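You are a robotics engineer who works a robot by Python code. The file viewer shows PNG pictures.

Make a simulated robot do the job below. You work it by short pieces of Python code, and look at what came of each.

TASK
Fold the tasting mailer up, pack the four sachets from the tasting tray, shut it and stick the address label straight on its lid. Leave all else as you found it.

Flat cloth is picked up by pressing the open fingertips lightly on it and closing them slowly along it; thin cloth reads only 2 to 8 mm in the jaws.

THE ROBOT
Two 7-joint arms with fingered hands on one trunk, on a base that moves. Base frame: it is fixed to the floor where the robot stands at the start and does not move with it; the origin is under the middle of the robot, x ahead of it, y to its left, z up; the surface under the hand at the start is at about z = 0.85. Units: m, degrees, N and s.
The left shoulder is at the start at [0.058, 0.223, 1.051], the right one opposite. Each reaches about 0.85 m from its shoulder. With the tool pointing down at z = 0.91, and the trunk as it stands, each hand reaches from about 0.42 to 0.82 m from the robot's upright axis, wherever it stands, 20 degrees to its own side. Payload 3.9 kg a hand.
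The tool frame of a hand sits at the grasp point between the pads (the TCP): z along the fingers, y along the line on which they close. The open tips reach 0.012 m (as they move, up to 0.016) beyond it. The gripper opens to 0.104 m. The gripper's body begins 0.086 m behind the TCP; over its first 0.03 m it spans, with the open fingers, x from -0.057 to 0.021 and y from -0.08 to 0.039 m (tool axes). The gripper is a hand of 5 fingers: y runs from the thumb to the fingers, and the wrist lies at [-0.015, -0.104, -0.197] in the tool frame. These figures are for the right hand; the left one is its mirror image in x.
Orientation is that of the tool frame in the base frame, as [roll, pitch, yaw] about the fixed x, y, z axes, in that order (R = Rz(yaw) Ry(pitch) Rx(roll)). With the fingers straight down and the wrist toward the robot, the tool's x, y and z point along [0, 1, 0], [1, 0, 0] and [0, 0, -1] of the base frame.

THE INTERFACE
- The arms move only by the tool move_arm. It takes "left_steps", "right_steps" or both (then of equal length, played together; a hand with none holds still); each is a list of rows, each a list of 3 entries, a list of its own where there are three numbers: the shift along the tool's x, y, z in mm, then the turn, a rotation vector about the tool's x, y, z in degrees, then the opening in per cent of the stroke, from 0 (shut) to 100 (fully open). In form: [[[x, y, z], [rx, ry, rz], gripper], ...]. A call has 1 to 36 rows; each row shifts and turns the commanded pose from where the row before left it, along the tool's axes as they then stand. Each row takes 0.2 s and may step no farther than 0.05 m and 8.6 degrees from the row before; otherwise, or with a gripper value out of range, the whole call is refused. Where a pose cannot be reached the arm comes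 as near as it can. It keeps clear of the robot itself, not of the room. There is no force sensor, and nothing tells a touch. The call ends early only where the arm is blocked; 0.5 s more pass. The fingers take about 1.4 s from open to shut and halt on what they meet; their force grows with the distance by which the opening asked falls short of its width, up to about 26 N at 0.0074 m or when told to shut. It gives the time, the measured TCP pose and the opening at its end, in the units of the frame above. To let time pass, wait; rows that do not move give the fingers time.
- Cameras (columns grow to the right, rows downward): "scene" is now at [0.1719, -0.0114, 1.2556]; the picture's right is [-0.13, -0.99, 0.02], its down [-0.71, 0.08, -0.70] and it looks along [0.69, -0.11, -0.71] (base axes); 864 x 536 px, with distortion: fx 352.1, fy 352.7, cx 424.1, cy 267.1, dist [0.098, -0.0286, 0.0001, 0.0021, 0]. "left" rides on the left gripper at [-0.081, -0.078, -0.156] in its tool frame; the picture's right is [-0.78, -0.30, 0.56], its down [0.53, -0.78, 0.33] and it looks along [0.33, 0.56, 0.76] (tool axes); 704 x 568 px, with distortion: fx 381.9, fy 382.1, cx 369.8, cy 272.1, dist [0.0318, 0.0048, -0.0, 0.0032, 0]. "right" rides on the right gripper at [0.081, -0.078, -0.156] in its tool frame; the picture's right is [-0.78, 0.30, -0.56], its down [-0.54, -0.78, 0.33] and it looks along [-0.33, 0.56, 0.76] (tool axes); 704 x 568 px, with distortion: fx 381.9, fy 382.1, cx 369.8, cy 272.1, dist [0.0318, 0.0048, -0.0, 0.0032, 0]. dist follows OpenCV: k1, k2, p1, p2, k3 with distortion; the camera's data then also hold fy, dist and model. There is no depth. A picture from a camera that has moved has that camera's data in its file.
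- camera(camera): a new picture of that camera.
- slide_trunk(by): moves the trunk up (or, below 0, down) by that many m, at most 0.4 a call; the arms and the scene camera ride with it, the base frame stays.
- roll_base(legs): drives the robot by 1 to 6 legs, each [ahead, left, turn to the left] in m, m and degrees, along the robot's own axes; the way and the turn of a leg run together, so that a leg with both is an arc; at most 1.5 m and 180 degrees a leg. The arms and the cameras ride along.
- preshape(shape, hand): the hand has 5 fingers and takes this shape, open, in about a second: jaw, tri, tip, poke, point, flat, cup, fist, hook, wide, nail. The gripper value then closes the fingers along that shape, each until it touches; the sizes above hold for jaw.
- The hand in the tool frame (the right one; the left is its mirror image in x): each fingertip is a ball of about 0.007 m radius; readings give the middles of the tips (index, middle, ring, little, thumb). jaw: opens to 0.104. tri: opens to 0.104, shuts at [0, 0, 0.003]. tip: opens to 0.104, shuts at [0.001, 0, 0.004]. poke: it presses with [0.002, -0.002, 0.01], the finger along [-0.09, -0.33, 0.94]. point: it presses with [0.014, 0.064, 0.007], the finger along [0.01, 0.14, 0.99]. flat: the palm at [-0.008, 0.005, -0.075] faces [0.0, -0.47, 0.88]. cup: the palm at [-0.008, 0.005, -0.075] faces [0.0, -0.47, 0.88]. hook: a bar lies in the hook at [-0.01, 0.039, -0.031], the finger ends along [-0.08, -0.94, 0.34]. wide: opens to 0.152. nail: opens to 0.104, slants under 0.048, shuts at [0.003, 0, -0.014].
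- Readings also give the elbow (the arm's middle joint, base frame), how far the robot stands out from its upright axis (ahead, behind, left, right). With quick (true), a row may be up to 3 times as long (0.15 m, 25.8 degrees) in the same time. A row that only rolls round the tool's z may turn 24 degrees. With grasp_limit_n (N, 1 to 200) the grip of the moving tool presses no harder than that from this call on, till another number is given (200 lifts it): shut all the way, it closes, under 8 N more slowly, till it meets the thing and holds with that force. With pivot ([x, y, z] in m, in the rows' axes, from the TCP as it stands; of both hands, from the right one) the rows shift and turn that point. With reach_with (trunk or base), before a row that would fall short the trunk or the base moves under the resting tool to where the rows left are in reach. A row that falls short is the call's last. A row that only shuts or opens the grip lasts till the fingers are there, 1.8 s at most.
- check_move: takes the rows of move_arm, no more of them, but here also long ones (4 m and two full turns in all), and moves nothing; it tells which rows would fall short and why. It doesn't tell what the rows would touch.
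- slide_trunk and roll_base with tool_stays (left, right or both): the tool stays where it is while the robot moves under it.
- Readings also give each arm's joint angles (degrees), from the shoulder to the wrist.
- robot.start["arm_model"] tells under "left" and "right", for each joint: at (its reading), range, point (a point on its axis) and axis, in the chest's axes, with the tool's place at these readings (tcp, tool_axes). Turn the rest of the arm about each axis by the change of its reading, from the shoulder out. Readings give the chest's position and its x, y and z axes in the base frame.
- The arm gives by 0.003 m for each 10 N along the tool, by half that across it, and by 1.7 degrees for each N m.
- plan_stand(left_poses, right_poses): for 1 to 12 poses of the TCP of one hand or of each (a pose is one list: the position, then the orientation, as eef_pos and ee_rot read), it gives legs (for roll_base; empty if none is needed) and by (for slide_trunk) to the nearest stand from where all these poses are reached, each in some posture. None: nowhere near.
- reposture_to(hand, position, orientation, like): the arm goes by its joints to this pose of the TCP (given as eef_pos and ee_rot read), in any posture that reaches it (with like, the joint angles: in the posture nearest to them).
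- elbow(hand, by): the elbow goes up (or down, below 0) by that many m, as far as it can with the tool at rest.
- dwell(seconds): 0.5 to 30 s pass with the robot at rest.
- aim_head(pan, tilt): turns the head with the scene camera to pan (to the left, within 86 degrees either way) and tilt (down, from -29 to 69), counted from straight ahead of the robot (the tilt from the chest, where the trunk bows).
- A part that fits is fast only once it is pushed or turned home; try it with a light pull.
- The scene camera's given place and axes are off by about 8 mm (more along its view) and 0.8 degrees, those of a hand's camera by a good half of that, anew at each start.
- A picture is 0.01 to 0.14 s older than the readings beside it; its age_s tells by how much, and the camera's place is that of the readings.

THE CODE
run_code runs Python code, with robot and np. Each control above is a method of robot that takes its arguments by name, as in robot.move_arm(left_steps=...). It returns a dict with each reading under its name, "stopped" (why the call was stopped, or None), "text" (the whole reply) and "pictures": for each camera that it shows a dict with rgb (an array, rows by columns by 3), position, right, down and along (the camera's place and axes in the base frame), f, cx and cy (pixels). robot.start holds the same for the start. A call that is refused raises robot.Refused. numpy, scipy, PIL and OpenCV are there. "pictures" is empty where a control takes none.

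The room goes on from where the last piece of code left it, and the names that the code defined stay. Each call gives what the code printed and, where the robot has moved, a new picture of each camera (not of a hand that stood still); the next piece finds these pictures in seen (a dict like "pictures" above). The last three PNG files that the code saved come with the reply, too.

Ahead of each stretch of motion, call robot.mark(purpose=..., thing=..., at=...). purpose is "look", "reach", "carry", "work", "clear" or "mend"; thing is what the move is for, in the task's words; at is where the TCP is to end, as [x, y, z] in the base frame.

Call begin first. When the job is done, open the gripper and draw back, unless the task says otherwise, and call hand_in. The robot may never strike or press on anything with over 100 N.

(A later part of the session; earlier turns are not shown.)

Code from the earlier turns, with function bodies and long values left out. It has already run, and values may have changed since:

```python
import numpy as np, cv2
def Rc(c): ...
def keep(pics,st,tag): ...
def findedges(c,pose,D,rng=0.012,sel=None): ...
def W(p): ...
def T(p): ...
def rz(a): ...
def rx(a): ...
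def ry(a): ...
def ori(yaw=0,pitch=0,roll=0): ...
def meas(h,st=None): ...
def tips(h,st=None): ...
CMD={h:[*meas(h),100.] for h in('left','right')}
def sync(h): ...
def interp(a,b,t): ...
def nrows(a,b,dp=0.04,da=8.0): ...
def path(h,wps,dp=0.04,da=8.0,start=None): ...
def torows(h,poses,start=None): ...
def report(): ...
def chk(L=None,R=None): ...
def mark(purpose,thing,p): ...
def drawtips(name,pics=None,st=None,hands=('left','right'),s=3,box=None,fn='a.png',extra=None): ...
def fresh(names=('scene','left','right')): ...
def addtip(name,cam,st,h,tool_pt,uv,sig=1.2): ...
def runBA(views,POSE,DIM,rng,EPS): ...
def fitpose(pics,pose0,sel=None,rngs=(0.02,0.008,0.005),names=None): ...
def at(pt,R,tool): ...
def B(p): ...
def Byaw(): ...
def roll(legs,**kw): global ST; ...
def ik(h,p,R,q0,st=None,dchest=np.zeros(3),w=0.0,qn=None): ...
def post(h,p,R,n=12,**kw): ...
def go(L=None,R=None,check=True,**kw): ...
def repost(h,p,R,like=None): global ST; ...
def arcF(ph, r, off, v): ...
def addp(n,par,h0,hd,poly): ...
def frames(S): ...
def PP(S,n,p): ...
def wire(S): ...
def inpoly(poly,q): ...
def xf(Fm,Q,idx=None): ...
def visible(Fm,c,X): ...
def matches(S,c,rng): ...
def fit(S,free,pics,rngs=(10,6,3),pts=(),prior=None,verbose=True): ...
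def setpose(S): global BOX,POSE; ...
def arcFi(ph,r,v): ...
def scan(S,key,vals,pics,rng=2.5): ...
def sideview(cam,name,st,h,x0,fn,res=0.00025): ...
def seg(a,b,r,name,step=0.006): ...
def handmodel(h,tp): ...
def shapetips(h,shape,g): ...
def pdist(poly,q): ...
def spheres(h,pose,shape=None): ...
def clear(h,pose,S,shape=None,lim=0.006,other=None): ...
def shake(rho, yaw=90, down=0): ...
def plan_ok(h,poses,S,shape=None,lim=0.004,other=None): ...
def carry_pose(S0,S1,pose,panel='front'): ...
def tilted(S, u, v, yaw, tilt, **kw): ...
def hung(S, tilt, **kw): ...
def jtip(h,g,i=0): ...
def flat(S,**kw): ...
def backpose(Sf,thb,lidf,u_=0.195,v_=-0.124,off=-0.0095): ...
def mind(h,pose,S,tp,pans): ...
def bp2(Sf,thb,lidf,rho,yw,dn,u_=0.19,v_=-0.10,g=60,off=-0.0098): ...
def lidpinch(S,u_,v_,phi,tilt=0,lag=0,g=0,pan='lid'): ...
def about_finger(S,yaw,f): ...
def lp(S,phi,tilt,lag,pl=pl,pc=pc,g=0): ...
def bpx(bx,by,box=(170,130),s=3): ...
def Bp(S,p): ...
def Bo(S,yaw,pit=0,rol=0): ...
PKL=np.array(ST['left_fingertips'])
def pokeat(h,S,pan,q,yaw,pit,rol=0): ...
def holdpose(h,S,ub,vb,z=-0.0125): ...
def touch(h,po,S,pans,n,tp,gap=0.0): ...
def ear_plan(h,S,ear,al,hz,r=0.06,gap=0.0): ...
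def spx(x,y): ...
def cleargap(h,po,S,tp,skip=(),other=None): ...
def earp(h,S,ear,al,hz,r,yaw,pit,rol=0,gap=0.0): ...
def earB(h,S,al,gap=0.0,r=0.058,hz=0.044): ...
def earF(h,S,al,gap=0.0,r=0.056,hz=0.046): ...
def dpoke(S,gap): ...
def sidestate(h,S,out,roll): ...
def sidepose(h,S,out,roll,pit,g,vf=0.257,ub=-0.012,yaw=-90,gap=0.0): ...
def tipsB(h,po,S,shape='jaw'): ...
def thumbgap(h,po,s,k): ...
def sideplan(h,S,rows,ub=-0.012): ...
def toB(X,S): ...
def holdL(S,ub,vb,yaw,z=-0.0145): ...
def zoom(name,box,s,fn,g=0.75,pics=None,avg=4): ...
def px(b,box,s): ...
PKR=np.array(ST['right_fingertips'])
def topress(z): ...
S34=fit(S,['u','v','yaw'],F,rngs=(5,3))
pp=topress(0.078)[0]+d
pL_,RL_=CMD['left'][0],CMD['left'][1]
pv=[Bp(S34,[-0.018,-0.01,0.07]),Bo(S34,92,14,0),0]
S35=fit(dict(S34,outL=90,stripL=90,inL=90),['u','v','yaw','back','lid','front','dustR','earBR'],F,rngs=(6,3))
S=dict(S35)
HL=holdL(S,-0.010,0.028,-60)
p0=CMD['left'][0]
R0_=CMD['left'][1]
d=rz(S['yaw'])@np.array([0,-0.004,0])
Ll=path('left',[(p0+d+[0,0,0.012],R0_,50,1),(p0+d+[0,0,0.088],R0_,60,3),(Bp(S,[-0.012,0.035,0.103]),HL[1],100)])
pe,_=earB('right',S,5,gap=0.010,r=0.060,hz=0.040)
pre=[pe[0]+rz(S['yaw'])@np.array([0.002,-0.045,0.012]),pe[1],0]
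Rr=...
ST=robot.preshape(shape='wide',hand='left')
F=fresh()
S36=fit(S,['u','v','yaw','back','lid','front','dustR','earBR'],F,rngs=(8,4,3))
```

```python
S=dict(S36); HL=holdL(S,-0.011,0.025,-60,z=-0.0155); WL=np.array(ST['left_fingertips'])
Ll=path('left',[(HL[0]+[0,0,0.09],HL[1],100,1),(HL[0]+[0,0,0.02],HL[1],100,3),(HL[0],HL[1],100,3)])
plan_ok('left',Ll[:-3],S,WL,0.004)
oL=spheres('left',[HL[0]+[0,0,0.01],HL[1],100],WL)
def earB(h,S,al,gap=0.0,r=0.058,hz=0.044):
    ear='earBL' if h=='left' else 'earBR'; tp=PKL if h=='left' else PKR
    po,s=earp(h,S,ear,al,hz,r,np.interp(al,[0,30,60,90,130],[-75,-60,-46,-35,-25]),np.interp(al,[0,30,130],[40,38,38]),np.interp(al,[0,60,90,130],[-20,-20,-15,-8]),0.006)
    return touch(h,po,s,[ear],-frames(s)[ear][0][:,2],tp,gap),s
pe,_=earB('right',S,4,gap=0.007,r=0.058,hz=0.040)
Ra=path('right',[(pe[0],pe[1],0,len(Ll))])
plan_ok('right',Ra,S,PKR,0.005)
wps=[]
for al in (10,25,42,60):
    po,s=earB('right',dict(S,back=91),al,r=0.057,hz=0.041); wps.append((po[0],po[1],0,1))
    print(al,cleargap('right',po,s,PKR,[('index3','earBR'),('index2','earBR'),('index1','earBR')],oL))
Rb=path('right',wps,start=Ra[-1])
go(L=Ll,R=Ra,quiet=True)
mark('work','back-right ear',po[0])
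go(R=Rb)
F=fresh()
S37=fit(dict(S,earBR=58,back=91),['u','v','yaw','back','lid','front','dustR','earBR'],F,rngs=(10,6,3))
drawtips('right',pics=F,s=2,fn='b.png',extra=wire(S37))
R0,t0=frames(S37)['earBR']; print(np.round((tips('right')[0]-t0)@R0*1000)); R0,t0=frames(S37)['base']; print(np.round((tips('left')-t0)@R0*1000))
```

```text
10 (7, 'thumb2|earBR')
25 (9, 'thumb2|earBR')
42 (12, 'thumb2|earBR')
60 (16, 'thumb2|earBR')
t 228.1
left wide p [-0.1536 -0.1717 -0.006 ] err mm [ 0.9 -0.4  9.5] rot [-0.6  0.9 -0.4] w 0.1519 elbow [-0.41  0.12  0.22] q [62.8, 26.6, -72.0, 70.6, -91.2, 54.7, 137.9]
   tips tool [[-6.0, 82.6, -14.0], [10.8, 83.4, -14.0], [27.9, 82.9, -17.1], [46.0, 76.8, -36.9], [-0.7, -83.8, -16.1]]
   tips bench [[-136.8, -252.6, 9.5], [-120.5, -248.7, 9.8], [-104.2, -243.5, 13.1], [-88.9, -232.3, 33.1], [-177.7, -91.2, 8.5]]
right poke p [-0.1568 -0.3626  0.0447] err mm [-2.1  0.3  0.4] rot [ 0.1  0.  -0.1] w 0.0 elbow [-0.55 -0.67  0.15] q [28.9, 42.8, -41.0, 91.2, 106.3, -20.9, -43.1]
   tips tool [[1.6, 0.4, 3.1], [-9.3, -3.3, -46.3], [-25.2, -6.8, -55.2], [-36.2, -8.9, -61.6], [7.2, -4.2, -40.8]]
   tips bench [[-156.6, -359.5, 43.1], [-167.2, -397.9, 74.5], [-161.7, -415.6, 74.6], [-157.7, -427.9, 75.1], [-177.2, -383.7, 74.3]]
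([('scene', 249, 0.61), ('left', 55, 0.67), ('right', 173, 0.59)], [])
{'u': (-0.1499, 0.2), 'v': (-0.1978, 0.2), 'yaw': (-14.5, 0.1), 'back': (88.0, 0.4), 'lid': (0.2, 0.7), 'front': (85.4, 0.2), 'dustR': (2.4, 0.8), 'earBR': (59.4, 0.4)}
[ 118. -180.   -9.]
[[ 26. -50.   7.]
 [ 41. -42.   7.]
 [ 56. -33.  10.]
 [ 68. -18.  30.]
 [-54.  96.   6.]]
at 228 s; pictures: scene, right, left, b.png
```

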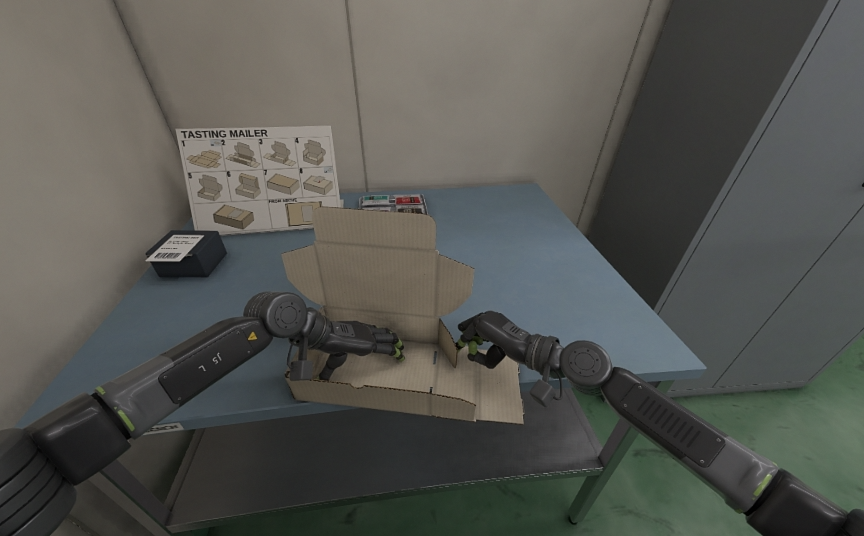

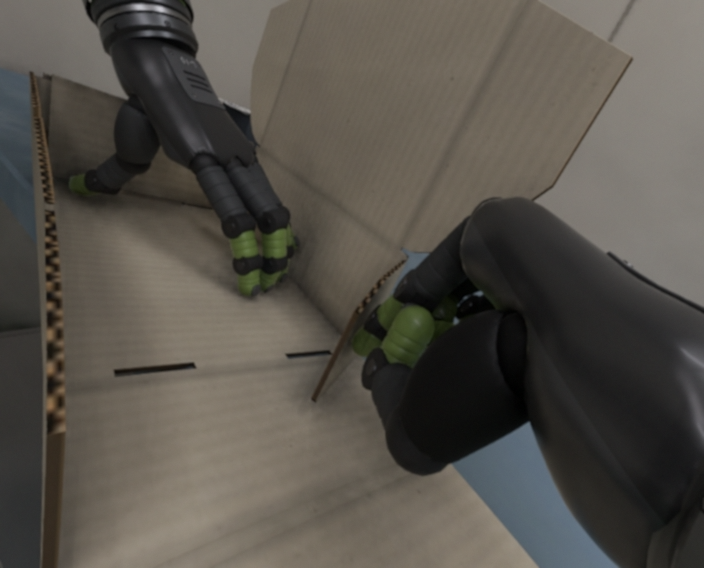

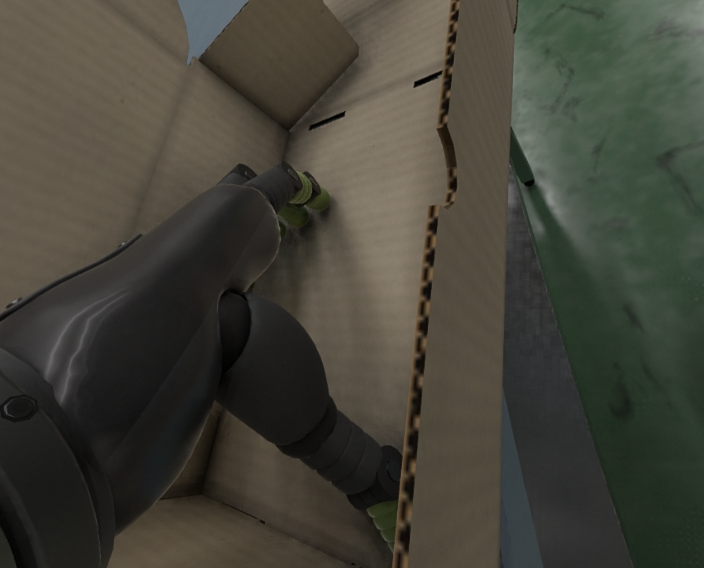

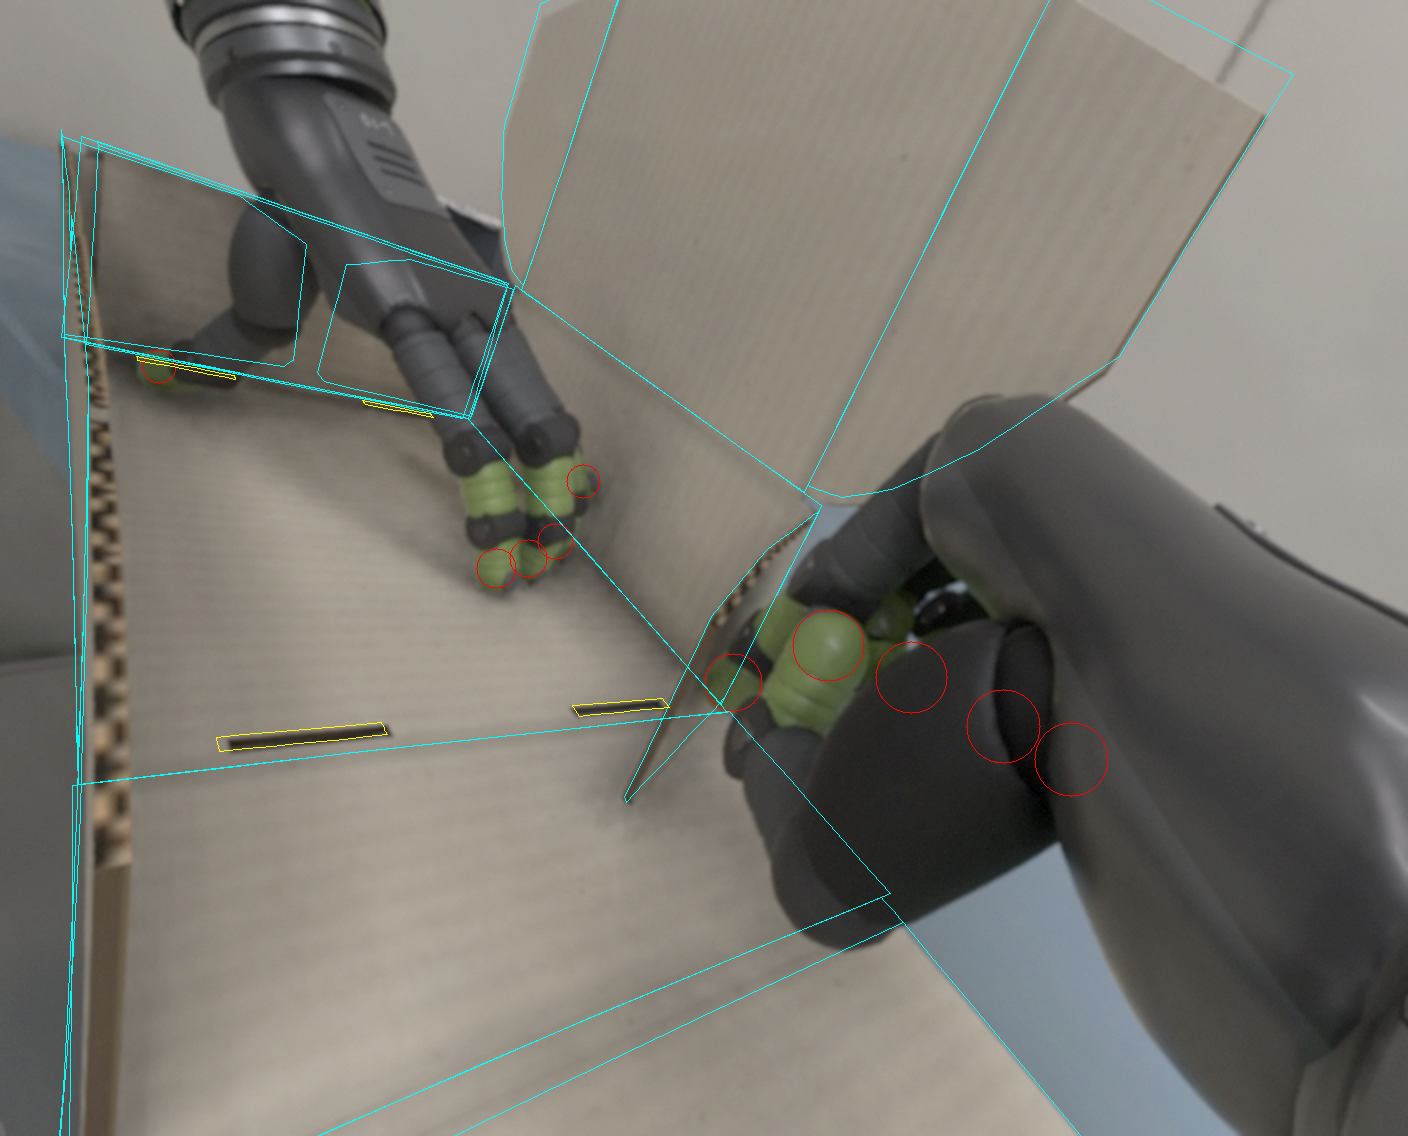

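```python
S=dict(S37); oL=spheres('left',[meas('left')[0],meas('left')[1],100],None)
wps=[]
for al in (78,95,110,119,124):
    po,s=earB('right',S,al,r=0.057,hz=0.043); wps.append((po[0],po[1],0,1))
    print(al,cleargap('right',po,s,PKR,[('index3','earBR'),('index2','earBR'),('index1','earBR')],oL))
back=[earB('right',S,al)[0] for al in (103,80)]+[earB('right',S,64,r=0.075,hz=0.05)[0]]
Ra=path('right',wps)+[po]*4
Ra+=path('right',[(b[0],b[1],0) for b in back],start=po)
S2=dict(S,earBR=85,earFR=0)
p0_,_=earF('right',S2,0,gap=0.010)
Rm=interp(Ra[-1],p0_,0.5)[1]
Rb=path('right',[(Bp(S,[-0.045,-0.215,0.065]),Rm,0),(Bp(S,[-0.104,-0.222,0.055]),p0_[1],0),(p0_[0],p0_[1],0)],start=Ra[-1]); plan_ok('right',Rb,S2,PKR,0.006)
wps=[]; q=np.array(ST['right_joint angles'])
for al,fr in ((2,88),(20,89),(42,89),(62,89)):
    po,s=earF('right',dict(S2,front=fr),al,r=0.054); wps.append((po[0],po[1],0,1))
    print(al,cleargap('right',po,s,PKR,[('index3','earFR'),('index2','earFR'),('index1','earFR')],oL))
Rc_=path('right',wps,start=Rb[-1])
chk(R=Ra+Rb+Rc_)
go(R=Ra,quiet=True)
mark('work','front-right ear',po[0])
go(R=Rb+Rc_)
F=fresh()
S38=fit(dict(S2,earFR=58,front=89),['u','v','yaw','back','earBR','earFR','front'],F,rngs=(10,6,3))
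drawtips('right',pics=F,s=2,fn='b.png',extra=wire(S38))
R0,t0=frames(S38)['earFR']; print(np.round((tips('right')[0]-t0)@R0*1000))
```

```text
78 (18, 'middle1|earBR')
95 (16, 'middle1|earBR')
110 (14, 'middle1|earBR')
119 (13, 'middle1|earBR')
124 (12, 'middle1|earBR')
2 (12, 'middle2|earFR')
20 (12, 'middle2|earFR')
42 (13, 'middle1|earFR')
62 (15, 'middle1|earFR')
every row is in reach
right fingertips at the last pose, as now bent (base frame): [[0.213, -0.24, 0.9], [0.19, -0.262, 0.94], [0.191, -0.279, 0.946], [0.192, -0.292, 0.951], [0.185, -0.247, 0.934]]
t 235.0
left wide p [-0.1548 -0.1727 -0.0055] err mm [-0.4 -1.4 10. ] rot [-0.9  0.8 -0.4] w 0.1518 elbow [-0.41  0.12  0.22] q [62.7, 26.5, -71.9, 70.4, -91.1, 54.5, 137.7]
   tips tool [[-6.0, 82.6, -14.0], [10.1, 83.3, -14.2], [27.9, 82.9, -17.1], [46.0, 76.8, -36.9], [-0.7, -83.8, -16.1]]
   tips bench [[-138.1, -253.5, 10.4], [-122.4, -249.7, 10.9], [-105.5, -244.4, 14.0], [-90.1, -233.1, 33.9], [-178.9, -92.1, 8.5]]
right poke p [-0.2254 -0.3452  0.053 ] err mm [ 1.2 -1.4  1. ] rot [-0.4  0.1 -0.1] w 0.0 elbow [-0.6  -0.65  0.1 ] q [13.2, 37.4, -24.3, 111.6, 64.8, -35.9, -29.1]
   tips tool [[3.1, -1.3, 3.1], [-9.3, -3.3, -46.3], [-25.2, -6.8, -55.2], [-36.2, -8.9, -61.6], [7.2, -4.2, -40.8]]
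   tips bench [[-227.2, -342.8, 49.5], [-238.8, -371.5, 90.1], [-232.1, -387.6, 96.5], [-227.5, -398.6, 101.3], [-249.5, -359.2, 84.0]]
([('scene', 250, 0.61), ('left', 64, 0.66), ('right', 168, 0.68)], [])
{'u': (-0.1501, 0.2), 'v': (-0.1989, 0.2), 'yaw': (-14.4, 0.1), 'back': (87.9, 0.2), 'earBR': (81.1, 0.5), 'earFR': (57.2, 1.5), 'front': (85.0, 0.2)}
[-123. -179.   -8.]
at 235 s; pictures: scene, right, b.png
```

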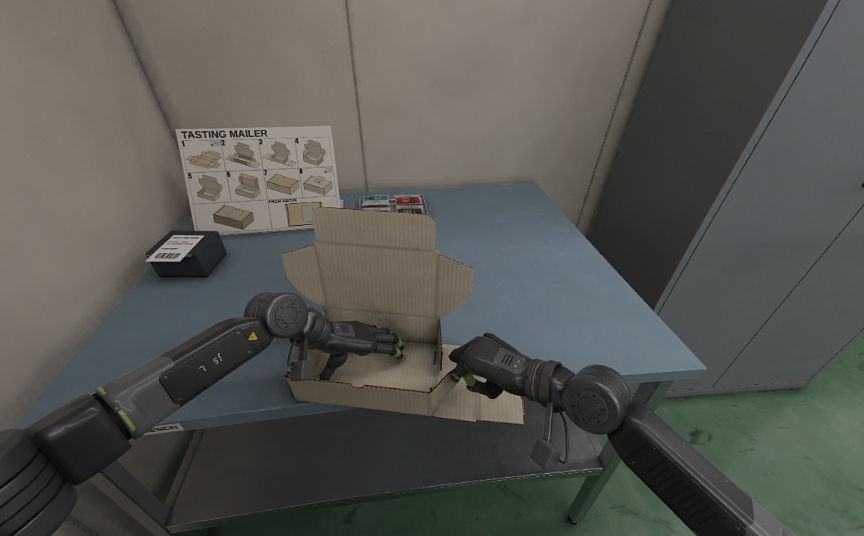

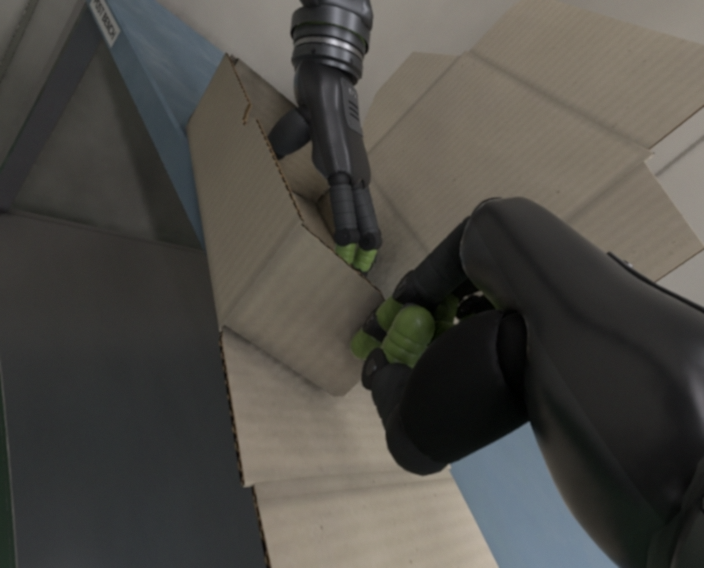

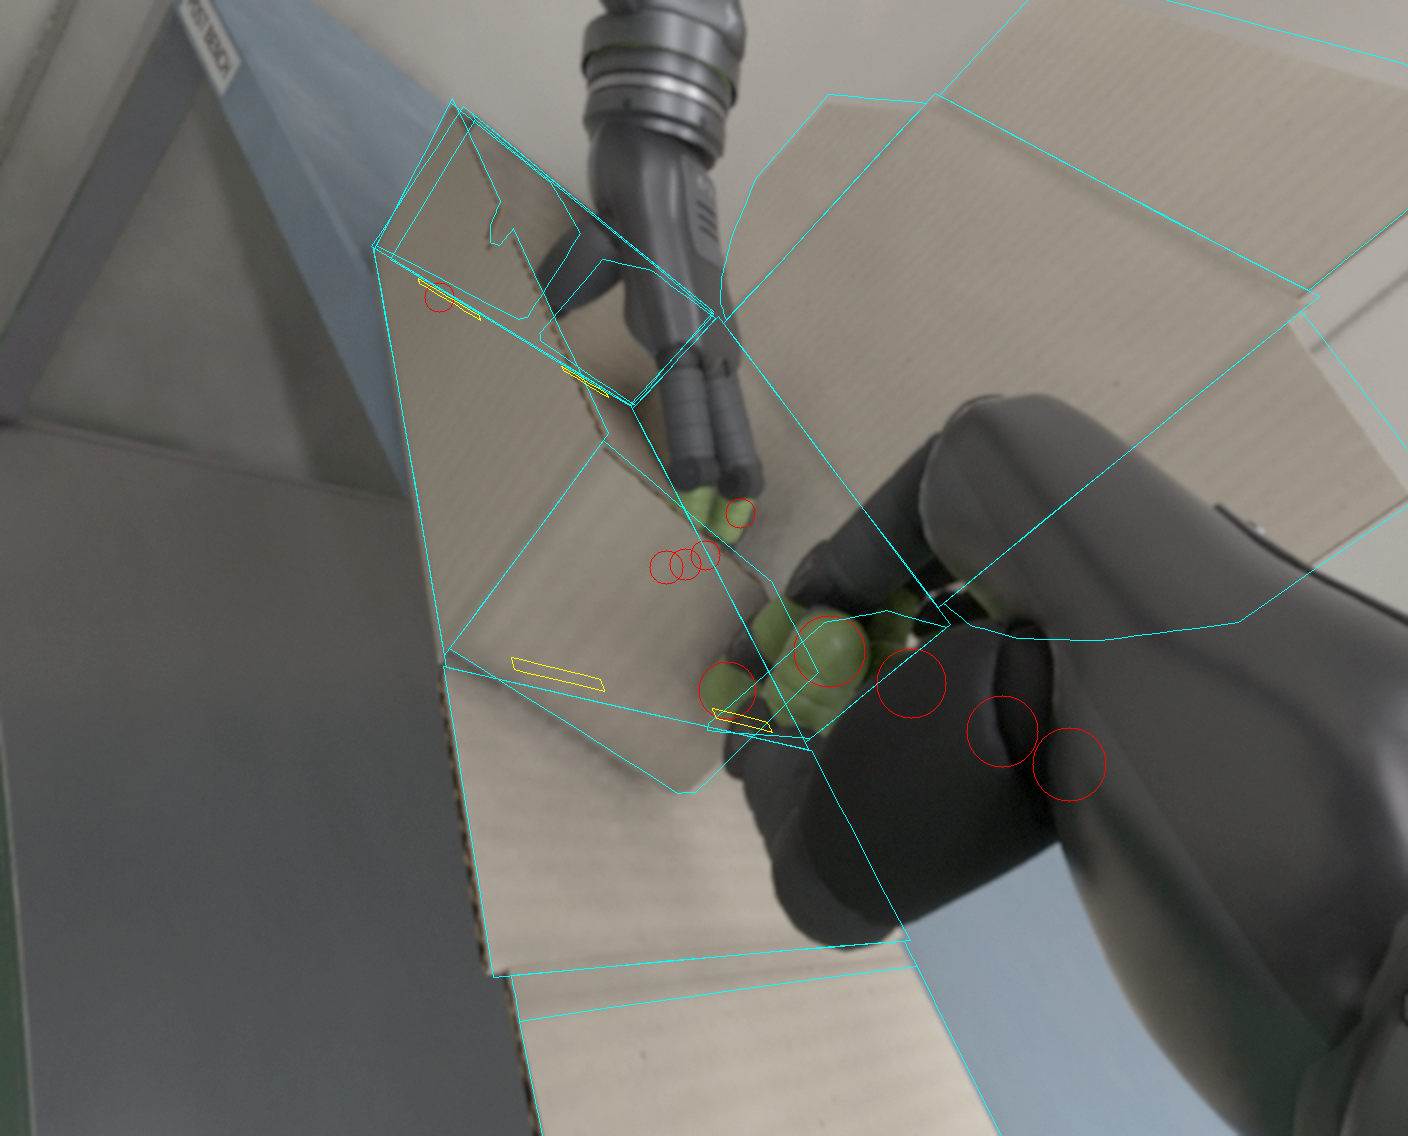

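```python
S=dict(S38)
wps=[]
for al in (80,97,112,122,127):
    po,s=earF('right',S,al,r=0.054); wps.append((po[0],po[1],0,1))
    print(al,cleargap('right',po,s,PKR,[('index3','earFR'),('index2','earFR'),('index1','earFR')],oL))
back=[earF('right',S,al,r=r_)[0] for al,r_ in ((104,0.056),(80,0.058),(64,0.062))]
outp=[Bp(S,[-0.035,-0.335,0.04]),Bo(S,80,58,0),0]
Ra=path('right',wps)+[po]*4
Ra+=path('right',[(b[0],b[1],0) for b in back],start=po)
Rb=path('right',[(Bp(S,[-0.035,-0.26,0.07]),Bo(S,74,45,0),0),(outp[0],outp[1],0)],start=Ra[-1])
plan_ok('right',Rb,dict(S,earFR=80),PKR,0.008)
go(R=Ra,quiet=True)
mark('reach','right side flap',outp[0])
go(R=Rb,quiet=True)
ST=robot.preshape(shape='jaw',hand='right'); CMD['right'][2]=100; report()
F=fresh()
S39=fit(dict(S,earFR=82),['u','v','yaw','back','lid','dustR','earBR','earFR','front'],F,rngs=(10,6,3))
drawtips('right',pics=F,s=2,fn='b.png',extra=wire(S39))
R0,t0=frames(S39)['base']; print((PP(S39,'dustR',[0.222,-0.1786])-t0)@R0)
```

```text
80 (17, 'middle1|earFR')
97 (19, 'middle1|earFR')
112 (17, 'ring2|earBR')
122 (16, 'ring2|earBR')
127 (16, 'little2|earBR')
left wide p [-0.1551 -0.1723 -0.0049] err mm [-0.7 -1.  10.6] rot [-1.   0.8 -0.4] w 0.1512 elbow [-0.41  0.12  0.22] q [62.6, 26.5, -71.8, 70.4, -91.0, 54.5, 137.6]
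   tips tool [[-6.0, 82.6, -14.0], [10.9, 82.9, -12.9], [27.9, 82.9, -17.1], [46.0, 76.8, -36.9], [0.1, -83.5, -16.1]]
   tips bench [[-138.4, -253.1, 11.2], [-122.1, -248.7, 10.3], [-105.8, -243.9, 14.8], [-90.5, -232.7, 34.6], [-178.4, -91.7, 9.0]]
right jaw p [-0.2682 -0.5145  0.0395] err mm [-0.7  0.2 -0.5] rot [-0.1 -0.1 -0.2] w 0.0933 elbow [-0.64 -0.66  0.1 ] q [4.9, 38.0, 2.1, 76.2, 134.5, -75.9, -97.4]
   tips tool [[5.8, 55.5, 3.8], [-11.3, 52.0, 4.2], [-29.1, 53.6, 1.6], [-42.6, 46.9, -14.7], [0.0, -57.5, 2.3]]
   tips bench [[-260.2, -482.4, 84.6], [-245.2, -490.8, 81.5], [-229.6, -499.4, 84.3], [-224.5, -520.8, 87.2], [-279.8, -540.4, -10.5]]
([('scene', 283, 0.43), ('left', 85, 0.46), ('right', 244, 0.48)], [])
{'u': (-0.1508, 0.1), 'v': (-0.198, 0.2), 'yaw': (-14.3, 0.1), 'back': (87.5, 0.5), 'lid': (-0.6, 0.7), 'dustR': (7.1, 1.7), 'earBR': (81.9, 1.0), 'earFR': (85.8, 0.7), 'front': (85.1, 0.2)}
[ 0.07847553 -0.17808348  0.14258124]
at 242 s; pictures: scene, right, b.png
```

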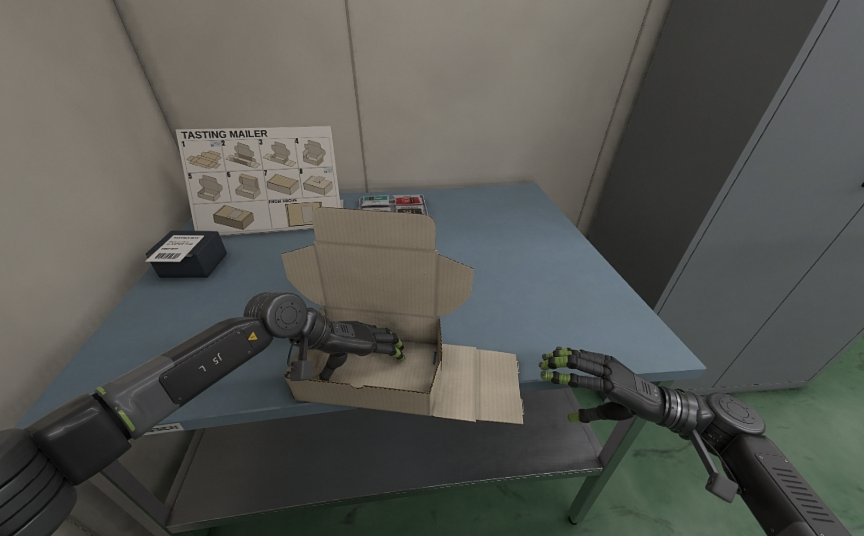

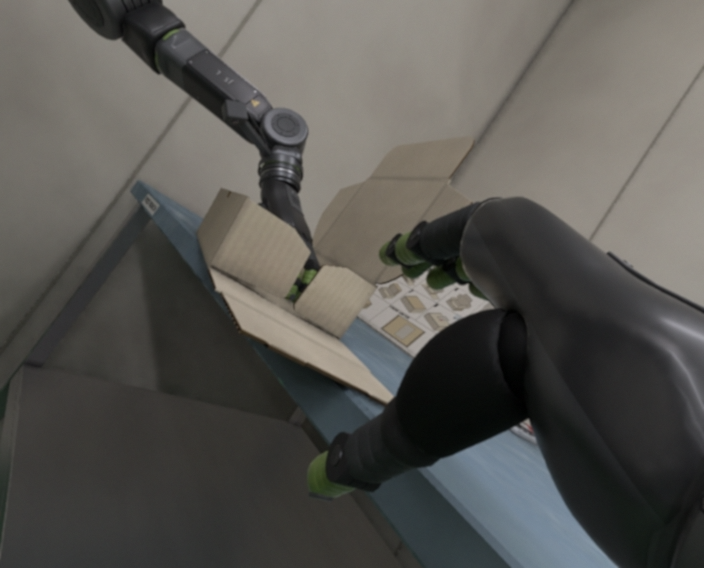

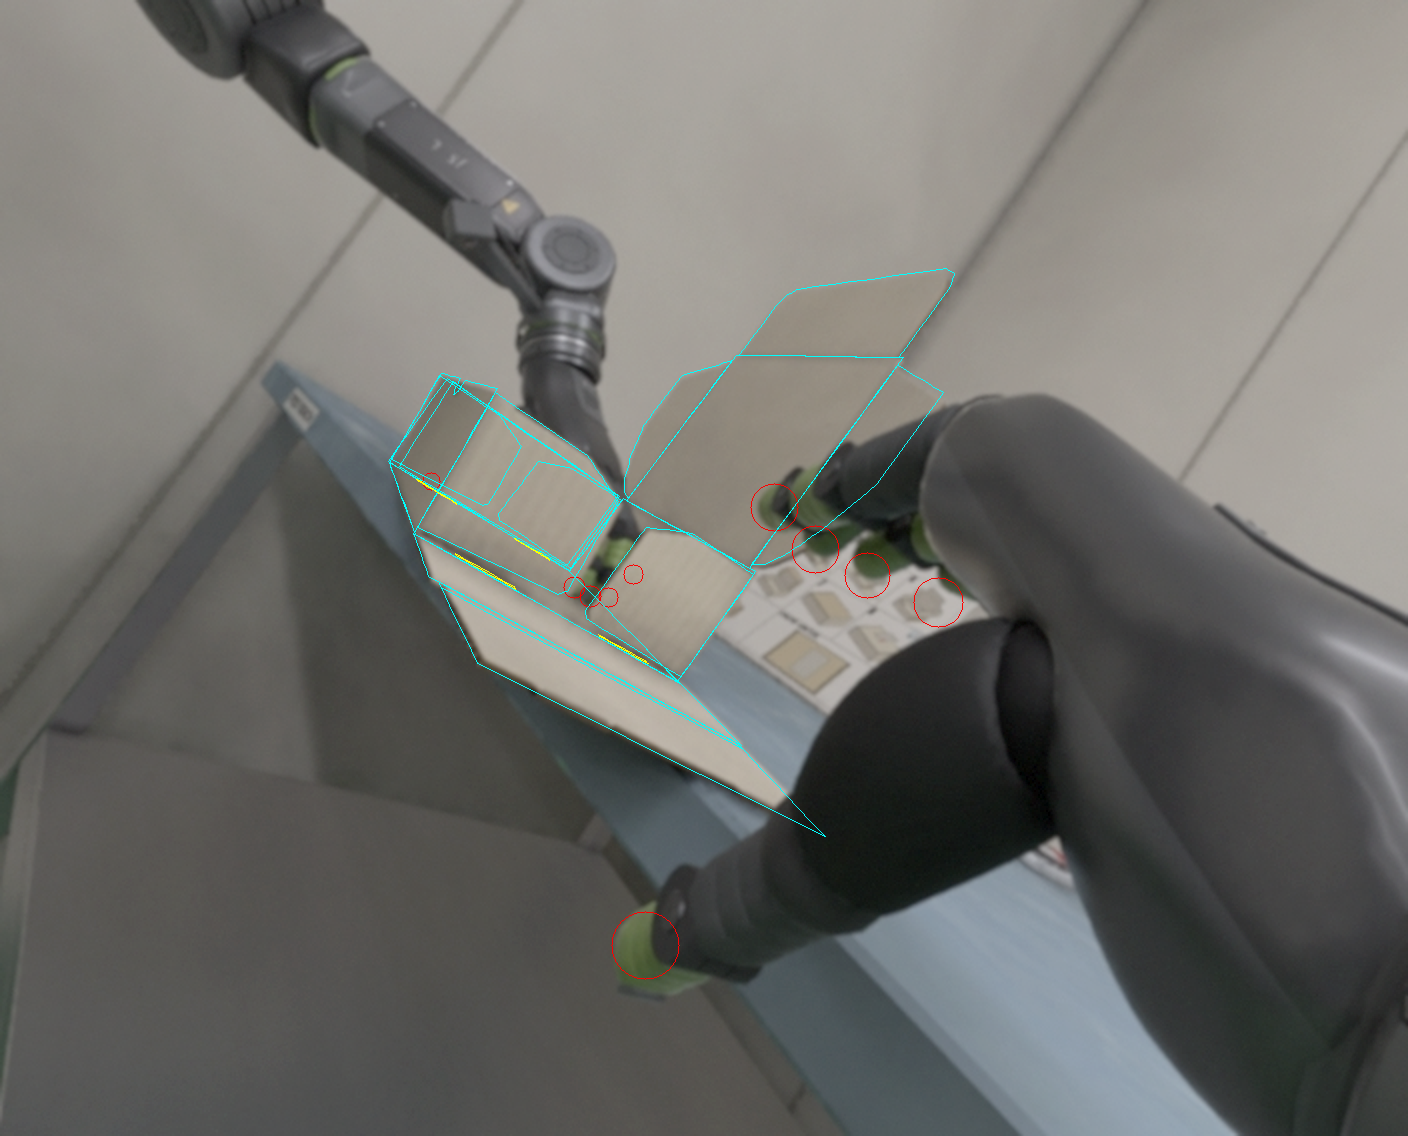

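```python
S=dict(S39); oL=spheres('left',[meas('left')[0],meas('left')[1],100],None)
RR=[(0,0,70,60,0.261,-84,-0.042),(15,8,68,60,0.259,-84,-0.038),(35,10,58,60,0.258,-84,-0.028),(55,12,48,60,0.258,-84,-0.02),(75,12,38,60,0.258,-84,-0.014),(90,15,30,60,0.258,-84,-0.012),(90,45,25,60,0.257,-84,-0.012),(90,75,22,60,0.256,-85,-0.012),(90,100,18,None,0.253,-86,-0.012),(90,125,13,None,0.252,-87,-0.01),(90,148,9,None,0.256,-88,-0.008),(90,165,6,None,0.262,-88,-0.008),(90,175,4,None,0.269,-88,-0.008)]
PR=[sideplan('right',S,[r_[:6]],ub=r_[6])[0] for r_ in RR]
q=np.array(ST['right_joint angles'])
for (po,s),r_ in zip(PR,RR):
    q,e,el,wr,m=ik('right',po[0],po[1],q); tb=tipsB('right',po,S)
    print(r_[:2],po[2],np.round(q),round(m),tb[1],tb[4],{k:v for k,v in clear('right',po,dict(s,earFR=90,earBR=90),'jaw',0.012,oL).items() if not k.endswith(('inR','outR','stripR','earFR','earBR'))},'L',round(mind('left',[meas('left')[0],meas('left')[1],100],s,None,['inR'])[0]*1000))
```

```text
(0, 0) 60 [  21.   21.   -0.   37.  129.  -98. -119.] 17 [ -31. -261.  -26.] [ -45. -288.  -99.] {} L 148
(15, 8) 60 [  14.   20.    9.   58.  123.  -92. -104.] 23 [ -27. -260.   27.] [ -41. -289.  -45.] {} L 146
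(35, 10) 60 [ 12.  24.   7.  78. 117. -80. -89.] 35 [ -17. -239.   75.] [ -32. -280.   11.] {} L 138
(55, 12) 60 [ 15.  29.  -1.  90. 109. -71. -73.] 44 [  -9. -203.  113.] [ -25. -255.   56.] {} L 123
(75, 12) 60 [ 24.  32. -11.  96.  98. -66. -58.] 48 [  -3. -159.  133.] [ -20. -219.   87.] {} L 104
(90, 15) 60 [ 33.  34. -23.  97.  91. -63. -46.] 47 [  -1. -121.  138.] [ -19. -187.  100.] {} L 86
(90, 45) 60 [ 39.  34. -31.  96.  86. -62. -40.] 48 [ -1. -93. 128.] [ -19. -162.   96.] {} L 77
(90, 75) 60 [ 42.  32. -38.  93.  85. -60. -39.] 51 [ -1. -74. 106.] [ -18. -145.   78.] {} L 43
(90, 100) 51 [ 46.  32. -44.  91.  84. -59. -39.] 53 [ -1. -71.  84.] [ -17. -135.   64.] {} L 15
(90, 125) 46 [ 50.  32. -50.  88.  84. -59. -38.] 55 [  1. -74.  63.] [ -13. -135.   50.] {} L 6
(90, 148) 37 [ 53.  32. -56.  85.  84. -59. -38.] 55 [  3. -82.  43.] [ -10. -135.   36.] {} L 19
(90, 165) 27 [ 55.  33. -60.  84.  84. -59. -37.] 56 [  3. -93.  27.] [  -9. -135.   24.] {} L 38
(90, 175) 18 [ 55.  32. -61.  83.  83. -59. -37.] 55 [   3. -101.   16.] [  -9. -135.   15.] {} L 50
at 242 s; pictures: none, as the robot has not moved
```

```python
p0_=PR[0][0]
pre=p0_[0]+rz(S['yaw'])@np.array([0,-0.05,-0.016])
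Ra=path('right',[(pre+[0,0,0.07]+rz(S['yaw'])@np.array([0,-0.012,0]),interp(CMD['right'],p0_,0.6)[1],70),(pre,p0_[1],60),(p0_[0]+[0,0,-0.012],p0_[1],60,2)])
plan_ok('right',Ra,S,'jaw',0.007)
Rb=path('right',[(po[0],po[1],po[2],2) for po,s in PR[:6]],start=Ra[-1])
go(R=Ra,quiet=True)
mark('work','right side wall',Rb[-1][0])
go(R=Rb)
F=fresh()
S40=fit(dict(PR[5][1],earFR=90,earBR=90),['u','v','yaw','back','front','outR','inR'],F,rngs=(8,5,3))
drawtips('left',pics=F,s=2,fn='b.png',extra=wire(S40))
```

```text
STOPPED None
time_s: 245.6
left_eef_pos: [0.3403, -0.1077, 0.8451]
left_ee_rot: [178.6, -0.8, -4.7]
left_gripper_width: 0.1513
left_shape: wide
left_fingertips: [[-0.006, 0.0826, -0.014], [0.0109, 0.0829, -0.0129], [0.0279, 0.0829, -0.0171], [0.046, 0.0768, -0.0369], [0.0001, -0.0835, -0.0161]]
left_joint angles: [62.7, 26.5, -71.9, 70.5, -91.1, 54.5, 137.7]
left_elbow: [0.2022, 0.2555, 1.0749]
right_eef_pos: [0.1127, -0.3777, 0.7748]
right_ee_rot: [110.1, 0.1, 138.6]
right_gripper_width: 0.0617
right_shape: jaw
right_fingertips: [[0.0056, 0.0388, 0.0034], [-0.0113, 0.0374, 0.0045], [-0.0271, 0.0383, 0.0004], [-0.0432, 0.0415, -0.0126], [0.0003, -0.0393, 0.0031]]
right_joint angles: [31.1, 25.0, -5.6, 12.0, 129.3, -109.5, -129.6]
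right_elbow: [-0.1392, -0.3772, 0.9609]
right hand out of reach, approached as far as the arm can: row 4 (row 4: the arm is stretched; short by 0.003 m and 0.0 degrees)
righ
Traceback (most recent call last):
  File "code141", line 7, in <module>
    go(R=Ra,quiet=True)
    ~~^^^^^^^^^^^^^^^^^
  File "code32", line 12, in go
    if r['stopped'] or 'short' in r['text']: raise RuntimeError('move ended early')
                                             ^^^^^^^^^^^^^^^^^^^^^^^^^^^^^^^^^^^^^^
RuntimeError: move ended early
at 246 s; pictures: scene, right
```

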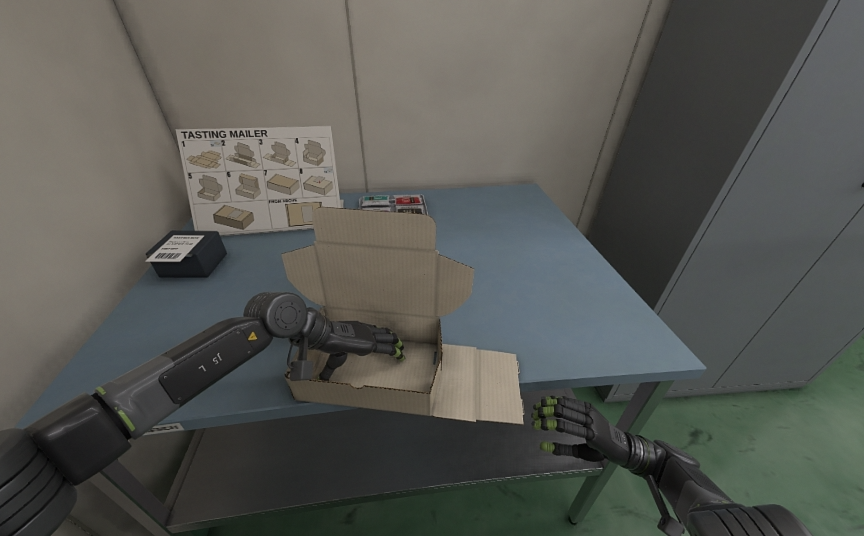

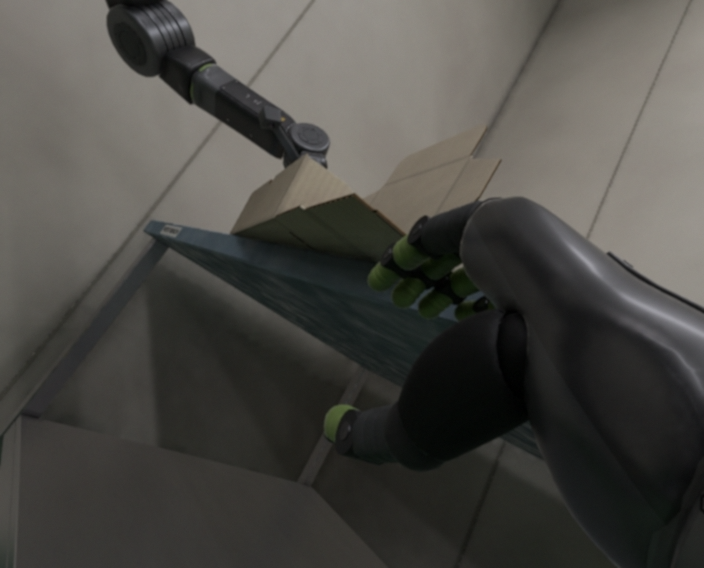

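```python
print(ST['text'][880:1500])
print(np.round(meas('right')[0],4),np.round(pre,4),np.round(Ra[3][0],4))
CMD['right']=[meas('right')[0],p0_[1],60]
Ra=path('right',[(p0_[0]+[0,0,-0.011],p0_[1],60,2)])
plan_ok('right',Ra,S,'jaw',0.005)
Rb=path('right',[(po[0],po[1],po[2],2) for po,s in PR[:6]],start=Ra[-1])
mark('work','right side wall',Rb[-1][0])
go(R=Ra+Rb)
F=fresh()
S40=fit(dict(PR[5][1],earFR=90,earBR=90),['u','v','yaw','back','front','outR','inR'],F,rngs=(8,5,3))
drawtips('left',pics=F,s=2,fn='b.png',extra=wire(S40))
```

```text
nd 0.0 degrees)
right joints allow a turn about the tool's z of: [120.0, 0.0]
trunk travel left (down, up): [-0.323, 0.069]
robot x, y, heading: [-0.1826, 0.0265, -20.3]
stands out: [0.614, 0.354, 0.429, 0.538]
chest position: [-0.2099, 0.033, 1.2083]
chest axes: [[0.9368, -0.3493, -0.0178], [0.3494, 0.937, 0.0007], [0.0164, -0.0069, 0.9998]]
head pan, tilt: [-7.5, 35.7]
[-0.2723 -0.5055 -0.0752] [-0.2737 -0.5037 -0.077 ] [-0.2737 -0.5037 -0.077 ]
t 249.0
left wide p [-0.1549 -0.1725 -0.005 ] err mm [-0.5 -1.1 10.5] rot [-0.9  0.8 -0.4] w 0.1513 elbow [-0.41  0.12  0.22] q [62.8, 26.6, -71.9, 70.7, -91.2, 54.5, 138.0]
   tips tool [[-6.0, 82.6, -14.0], [10.9, 82.9, -12.9], [27.9, 82.9, -17.1], [46.0, 76.8, -36.9], [0.1, -83.5, -16.1]]
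   tips bench [[-138.2, -253.2, 10.9], [-121.8, -248.9, 10.1], [-105.6, -244.1, 14.5], [-90.3, -232.8, 34.4], [-178.1, -91.9, 9.1]]
right jaw p [-0.2049 -0.3417  0.1223] err mm [-1.   2.1  0.4] rot [-0.1 -0.   0.1] w 0.0619 elbow [-0.51 -0.66  0.16] q [36.6, 40.0, -30.9, 98.4, 95.9, -56.2, -45.5]
   tips tool [[5.8, 37.5, 3.9], [-11.3, 37.4, 4.5], [-27.1, 38.3, 0.4], [-43.2, 41.5, -12.6], [0.3, -39.3, 3.1]]
   tips bench [[-198.4, -307.5, 137.7], [-182.3, -313.2, 137.2], [-167.9, -319.9, 141.2], [-154.1, -329.0, 154.0], [-216.5, -372.0, 99.9]]
([('scene', 241, 0.34), ('left', 48, 0.3), ('right', 146, 0.69)], [])
{'u': (-0.1512, 0.1), 'v': (-0.1982, 0.2), 'yaw': (-14.4, 0.1), 'back': (86.9, 0.2), 'front': (86.0, 0.3), 'outR': (89.6, 1.0), 'inR': (7.6, 2.3)}
at 249 s; pictures: scene, right, b.png
```

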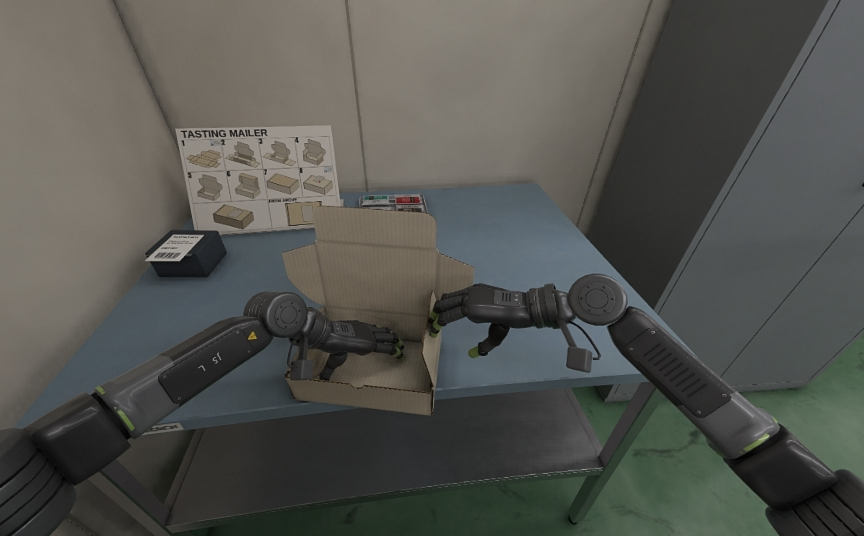

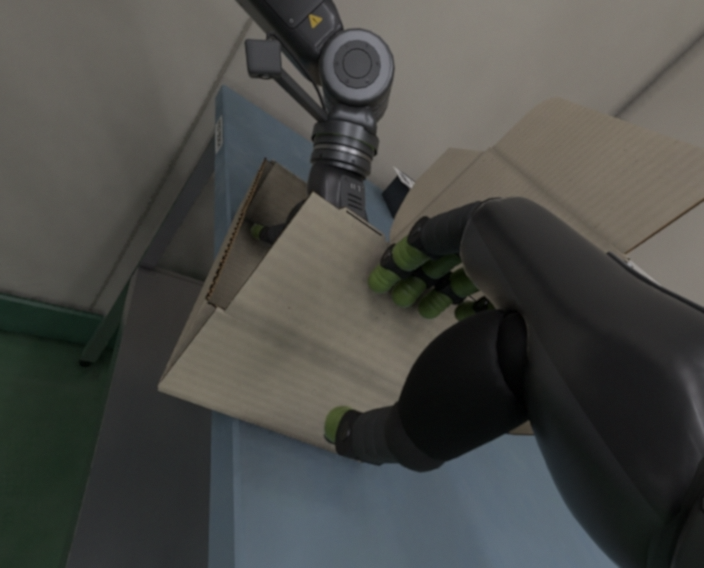

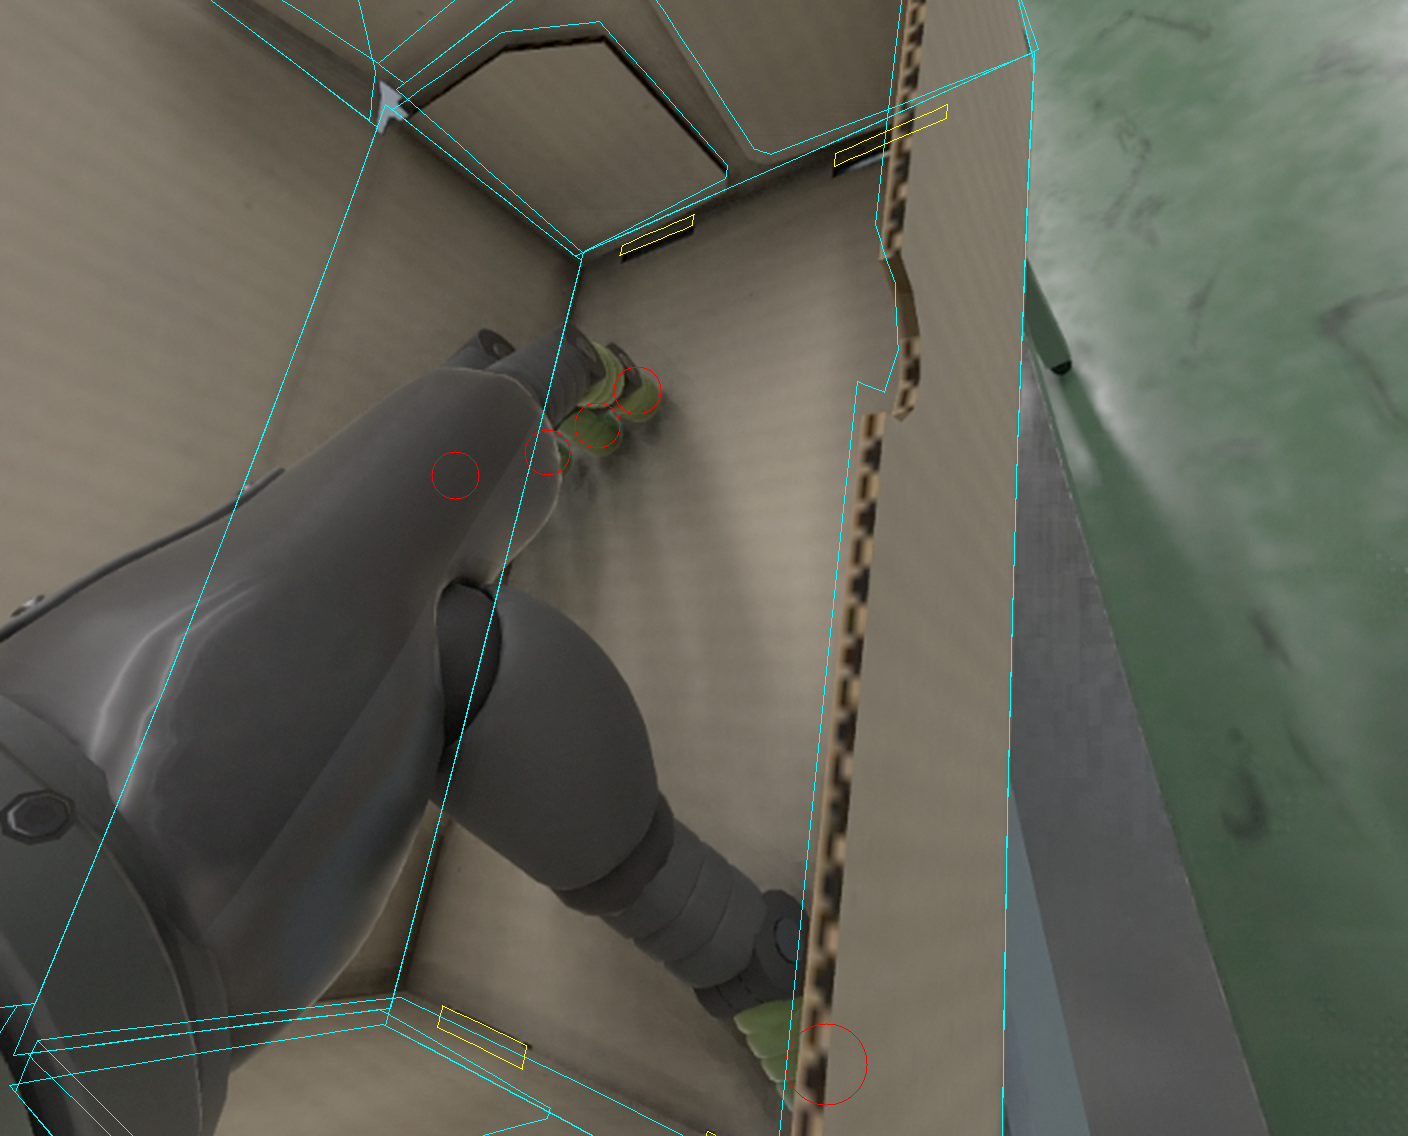

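```python
H0=list(CMD['left'])
Ra=path('right',[(po[0],po[1],po[2],2) for po,s in PR[6:9]])
La=[H0]*(len(Ra)-1)+path('left',[(H0[0]+[0,0,0.025],None,None,2),(H0[0]+[0,0,0.06],None,None,1),(Bp(S,[-0.02,0.04,0.115]),Bo(S,-56,6),None,2)])
Rb=[Ra[-1]]*3+path('right',[(po[0],po[1],po[2],2) for po,s in PR[9:]],start=Ra[-1])
last=PR[-1][0]
Rb+=[[last[0]+rz(S['yaw'])@np.array([0,-0.002,-0.002]),last[1],0]]*9
plan_ok('left',La[len(Ra)+1:],PR[8][1],WL,0.004)
mark('work','right side wall',last[0])
go(L=La,R=Ra+Rb,quiet=True)
ST=robot.preshape(shape='poke',hand='left'); CMD['left'][2]=100; report()
F=fresh(); keep(F,ST,'pinchR')
S41=fit(dict(S,outR=90,stripR=90,inR=89,earFR=90,earBR=90),['u','v','yaw','back','lid','front','outR'],F,rngs=(10,5,3))
print(np.round((tips('right')-[S41['u'],S41['v'],0])@rz(S41['yaw'])*1000))
drawtips('left',pics=F,s=2,fn='b.png',extra=wire(S41))
```

```text
left 0 [-0.154 -0.171  0.044] {'index3|inR': -5, 'index2|inR': -5, 'middle2|inR': -1, 'middle3|inR': -1}
left poke p [-0.1635 -0.1521  0.1178] err mm [-3.2  2.2  2.8] rot [-0.2  0.2 -0.1] w 0.0001 elbow [-0.42  0.17  0.26] q [69.6, 35.9, -66.8, 85.6, -88.3, 59.6, 150.2]
   tips tool [[-1.5, 6.1, 5.3], [10.0, -3.7, -45.1], [24.8, -5.1, -50.9], [39.3, -8.5, -55.9], [-12.7, 1.8, -37.8]]
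   tips bench [[-162.6, -158.8, 113.2], [-157.1, -140.7, 162.3], [-143.9, -133.8, 167.9], [-131.6, -125.2, 172.6], [-176.3, -154.3, 155.5]]
right jaw p [-0.188  -0.3077  0.0225] err mm [0.6 3.9 5.4] rot [-0.2 -0.3  0.1] w 0.0246 elbow [-0.45 -0.6   0.17] q [49.5, 29.6, -50.8, 84.8, 76.5, -65.3, -37.2]
   tips tool [[7.0, 20.0, 3.2], [-10.2, 19.7, 3.4], [-27.0, 19.3, -0.9], [-42.1, 19.7, -12.0], [0.7, -11.1, 1.5]]
   tips bench [[-189.0, -286.4, 20.7], [-172.6, -291.5, 20.6], [-156.7, -296.9, 25.0], [-142.3, -301.6, 36.1], [-191.7, -318.0, 20.2]]
([('scene', 256, 0.69), ('left', 149, 0.25), ('right', 157, 0.55)], [])
{'u': (-0.1419, 0.1), 'v': (-0.1968, 0.1), 'yaw': (-18.4, 0.1), 'back': (87.1, 0.7), 'lid': (-0.9, 1.1), 'front': (86.4, 0.2), 'outR': (87.8, 0.3)}
[[ -17. -100.   21.]
 [   1. -100.   21.]
 [  17. -100.   25.]
 [  33. -100.   36.]
 [  -9. -131.   20.]]
at 257 s; pictures: scene, right, left, b.png
```

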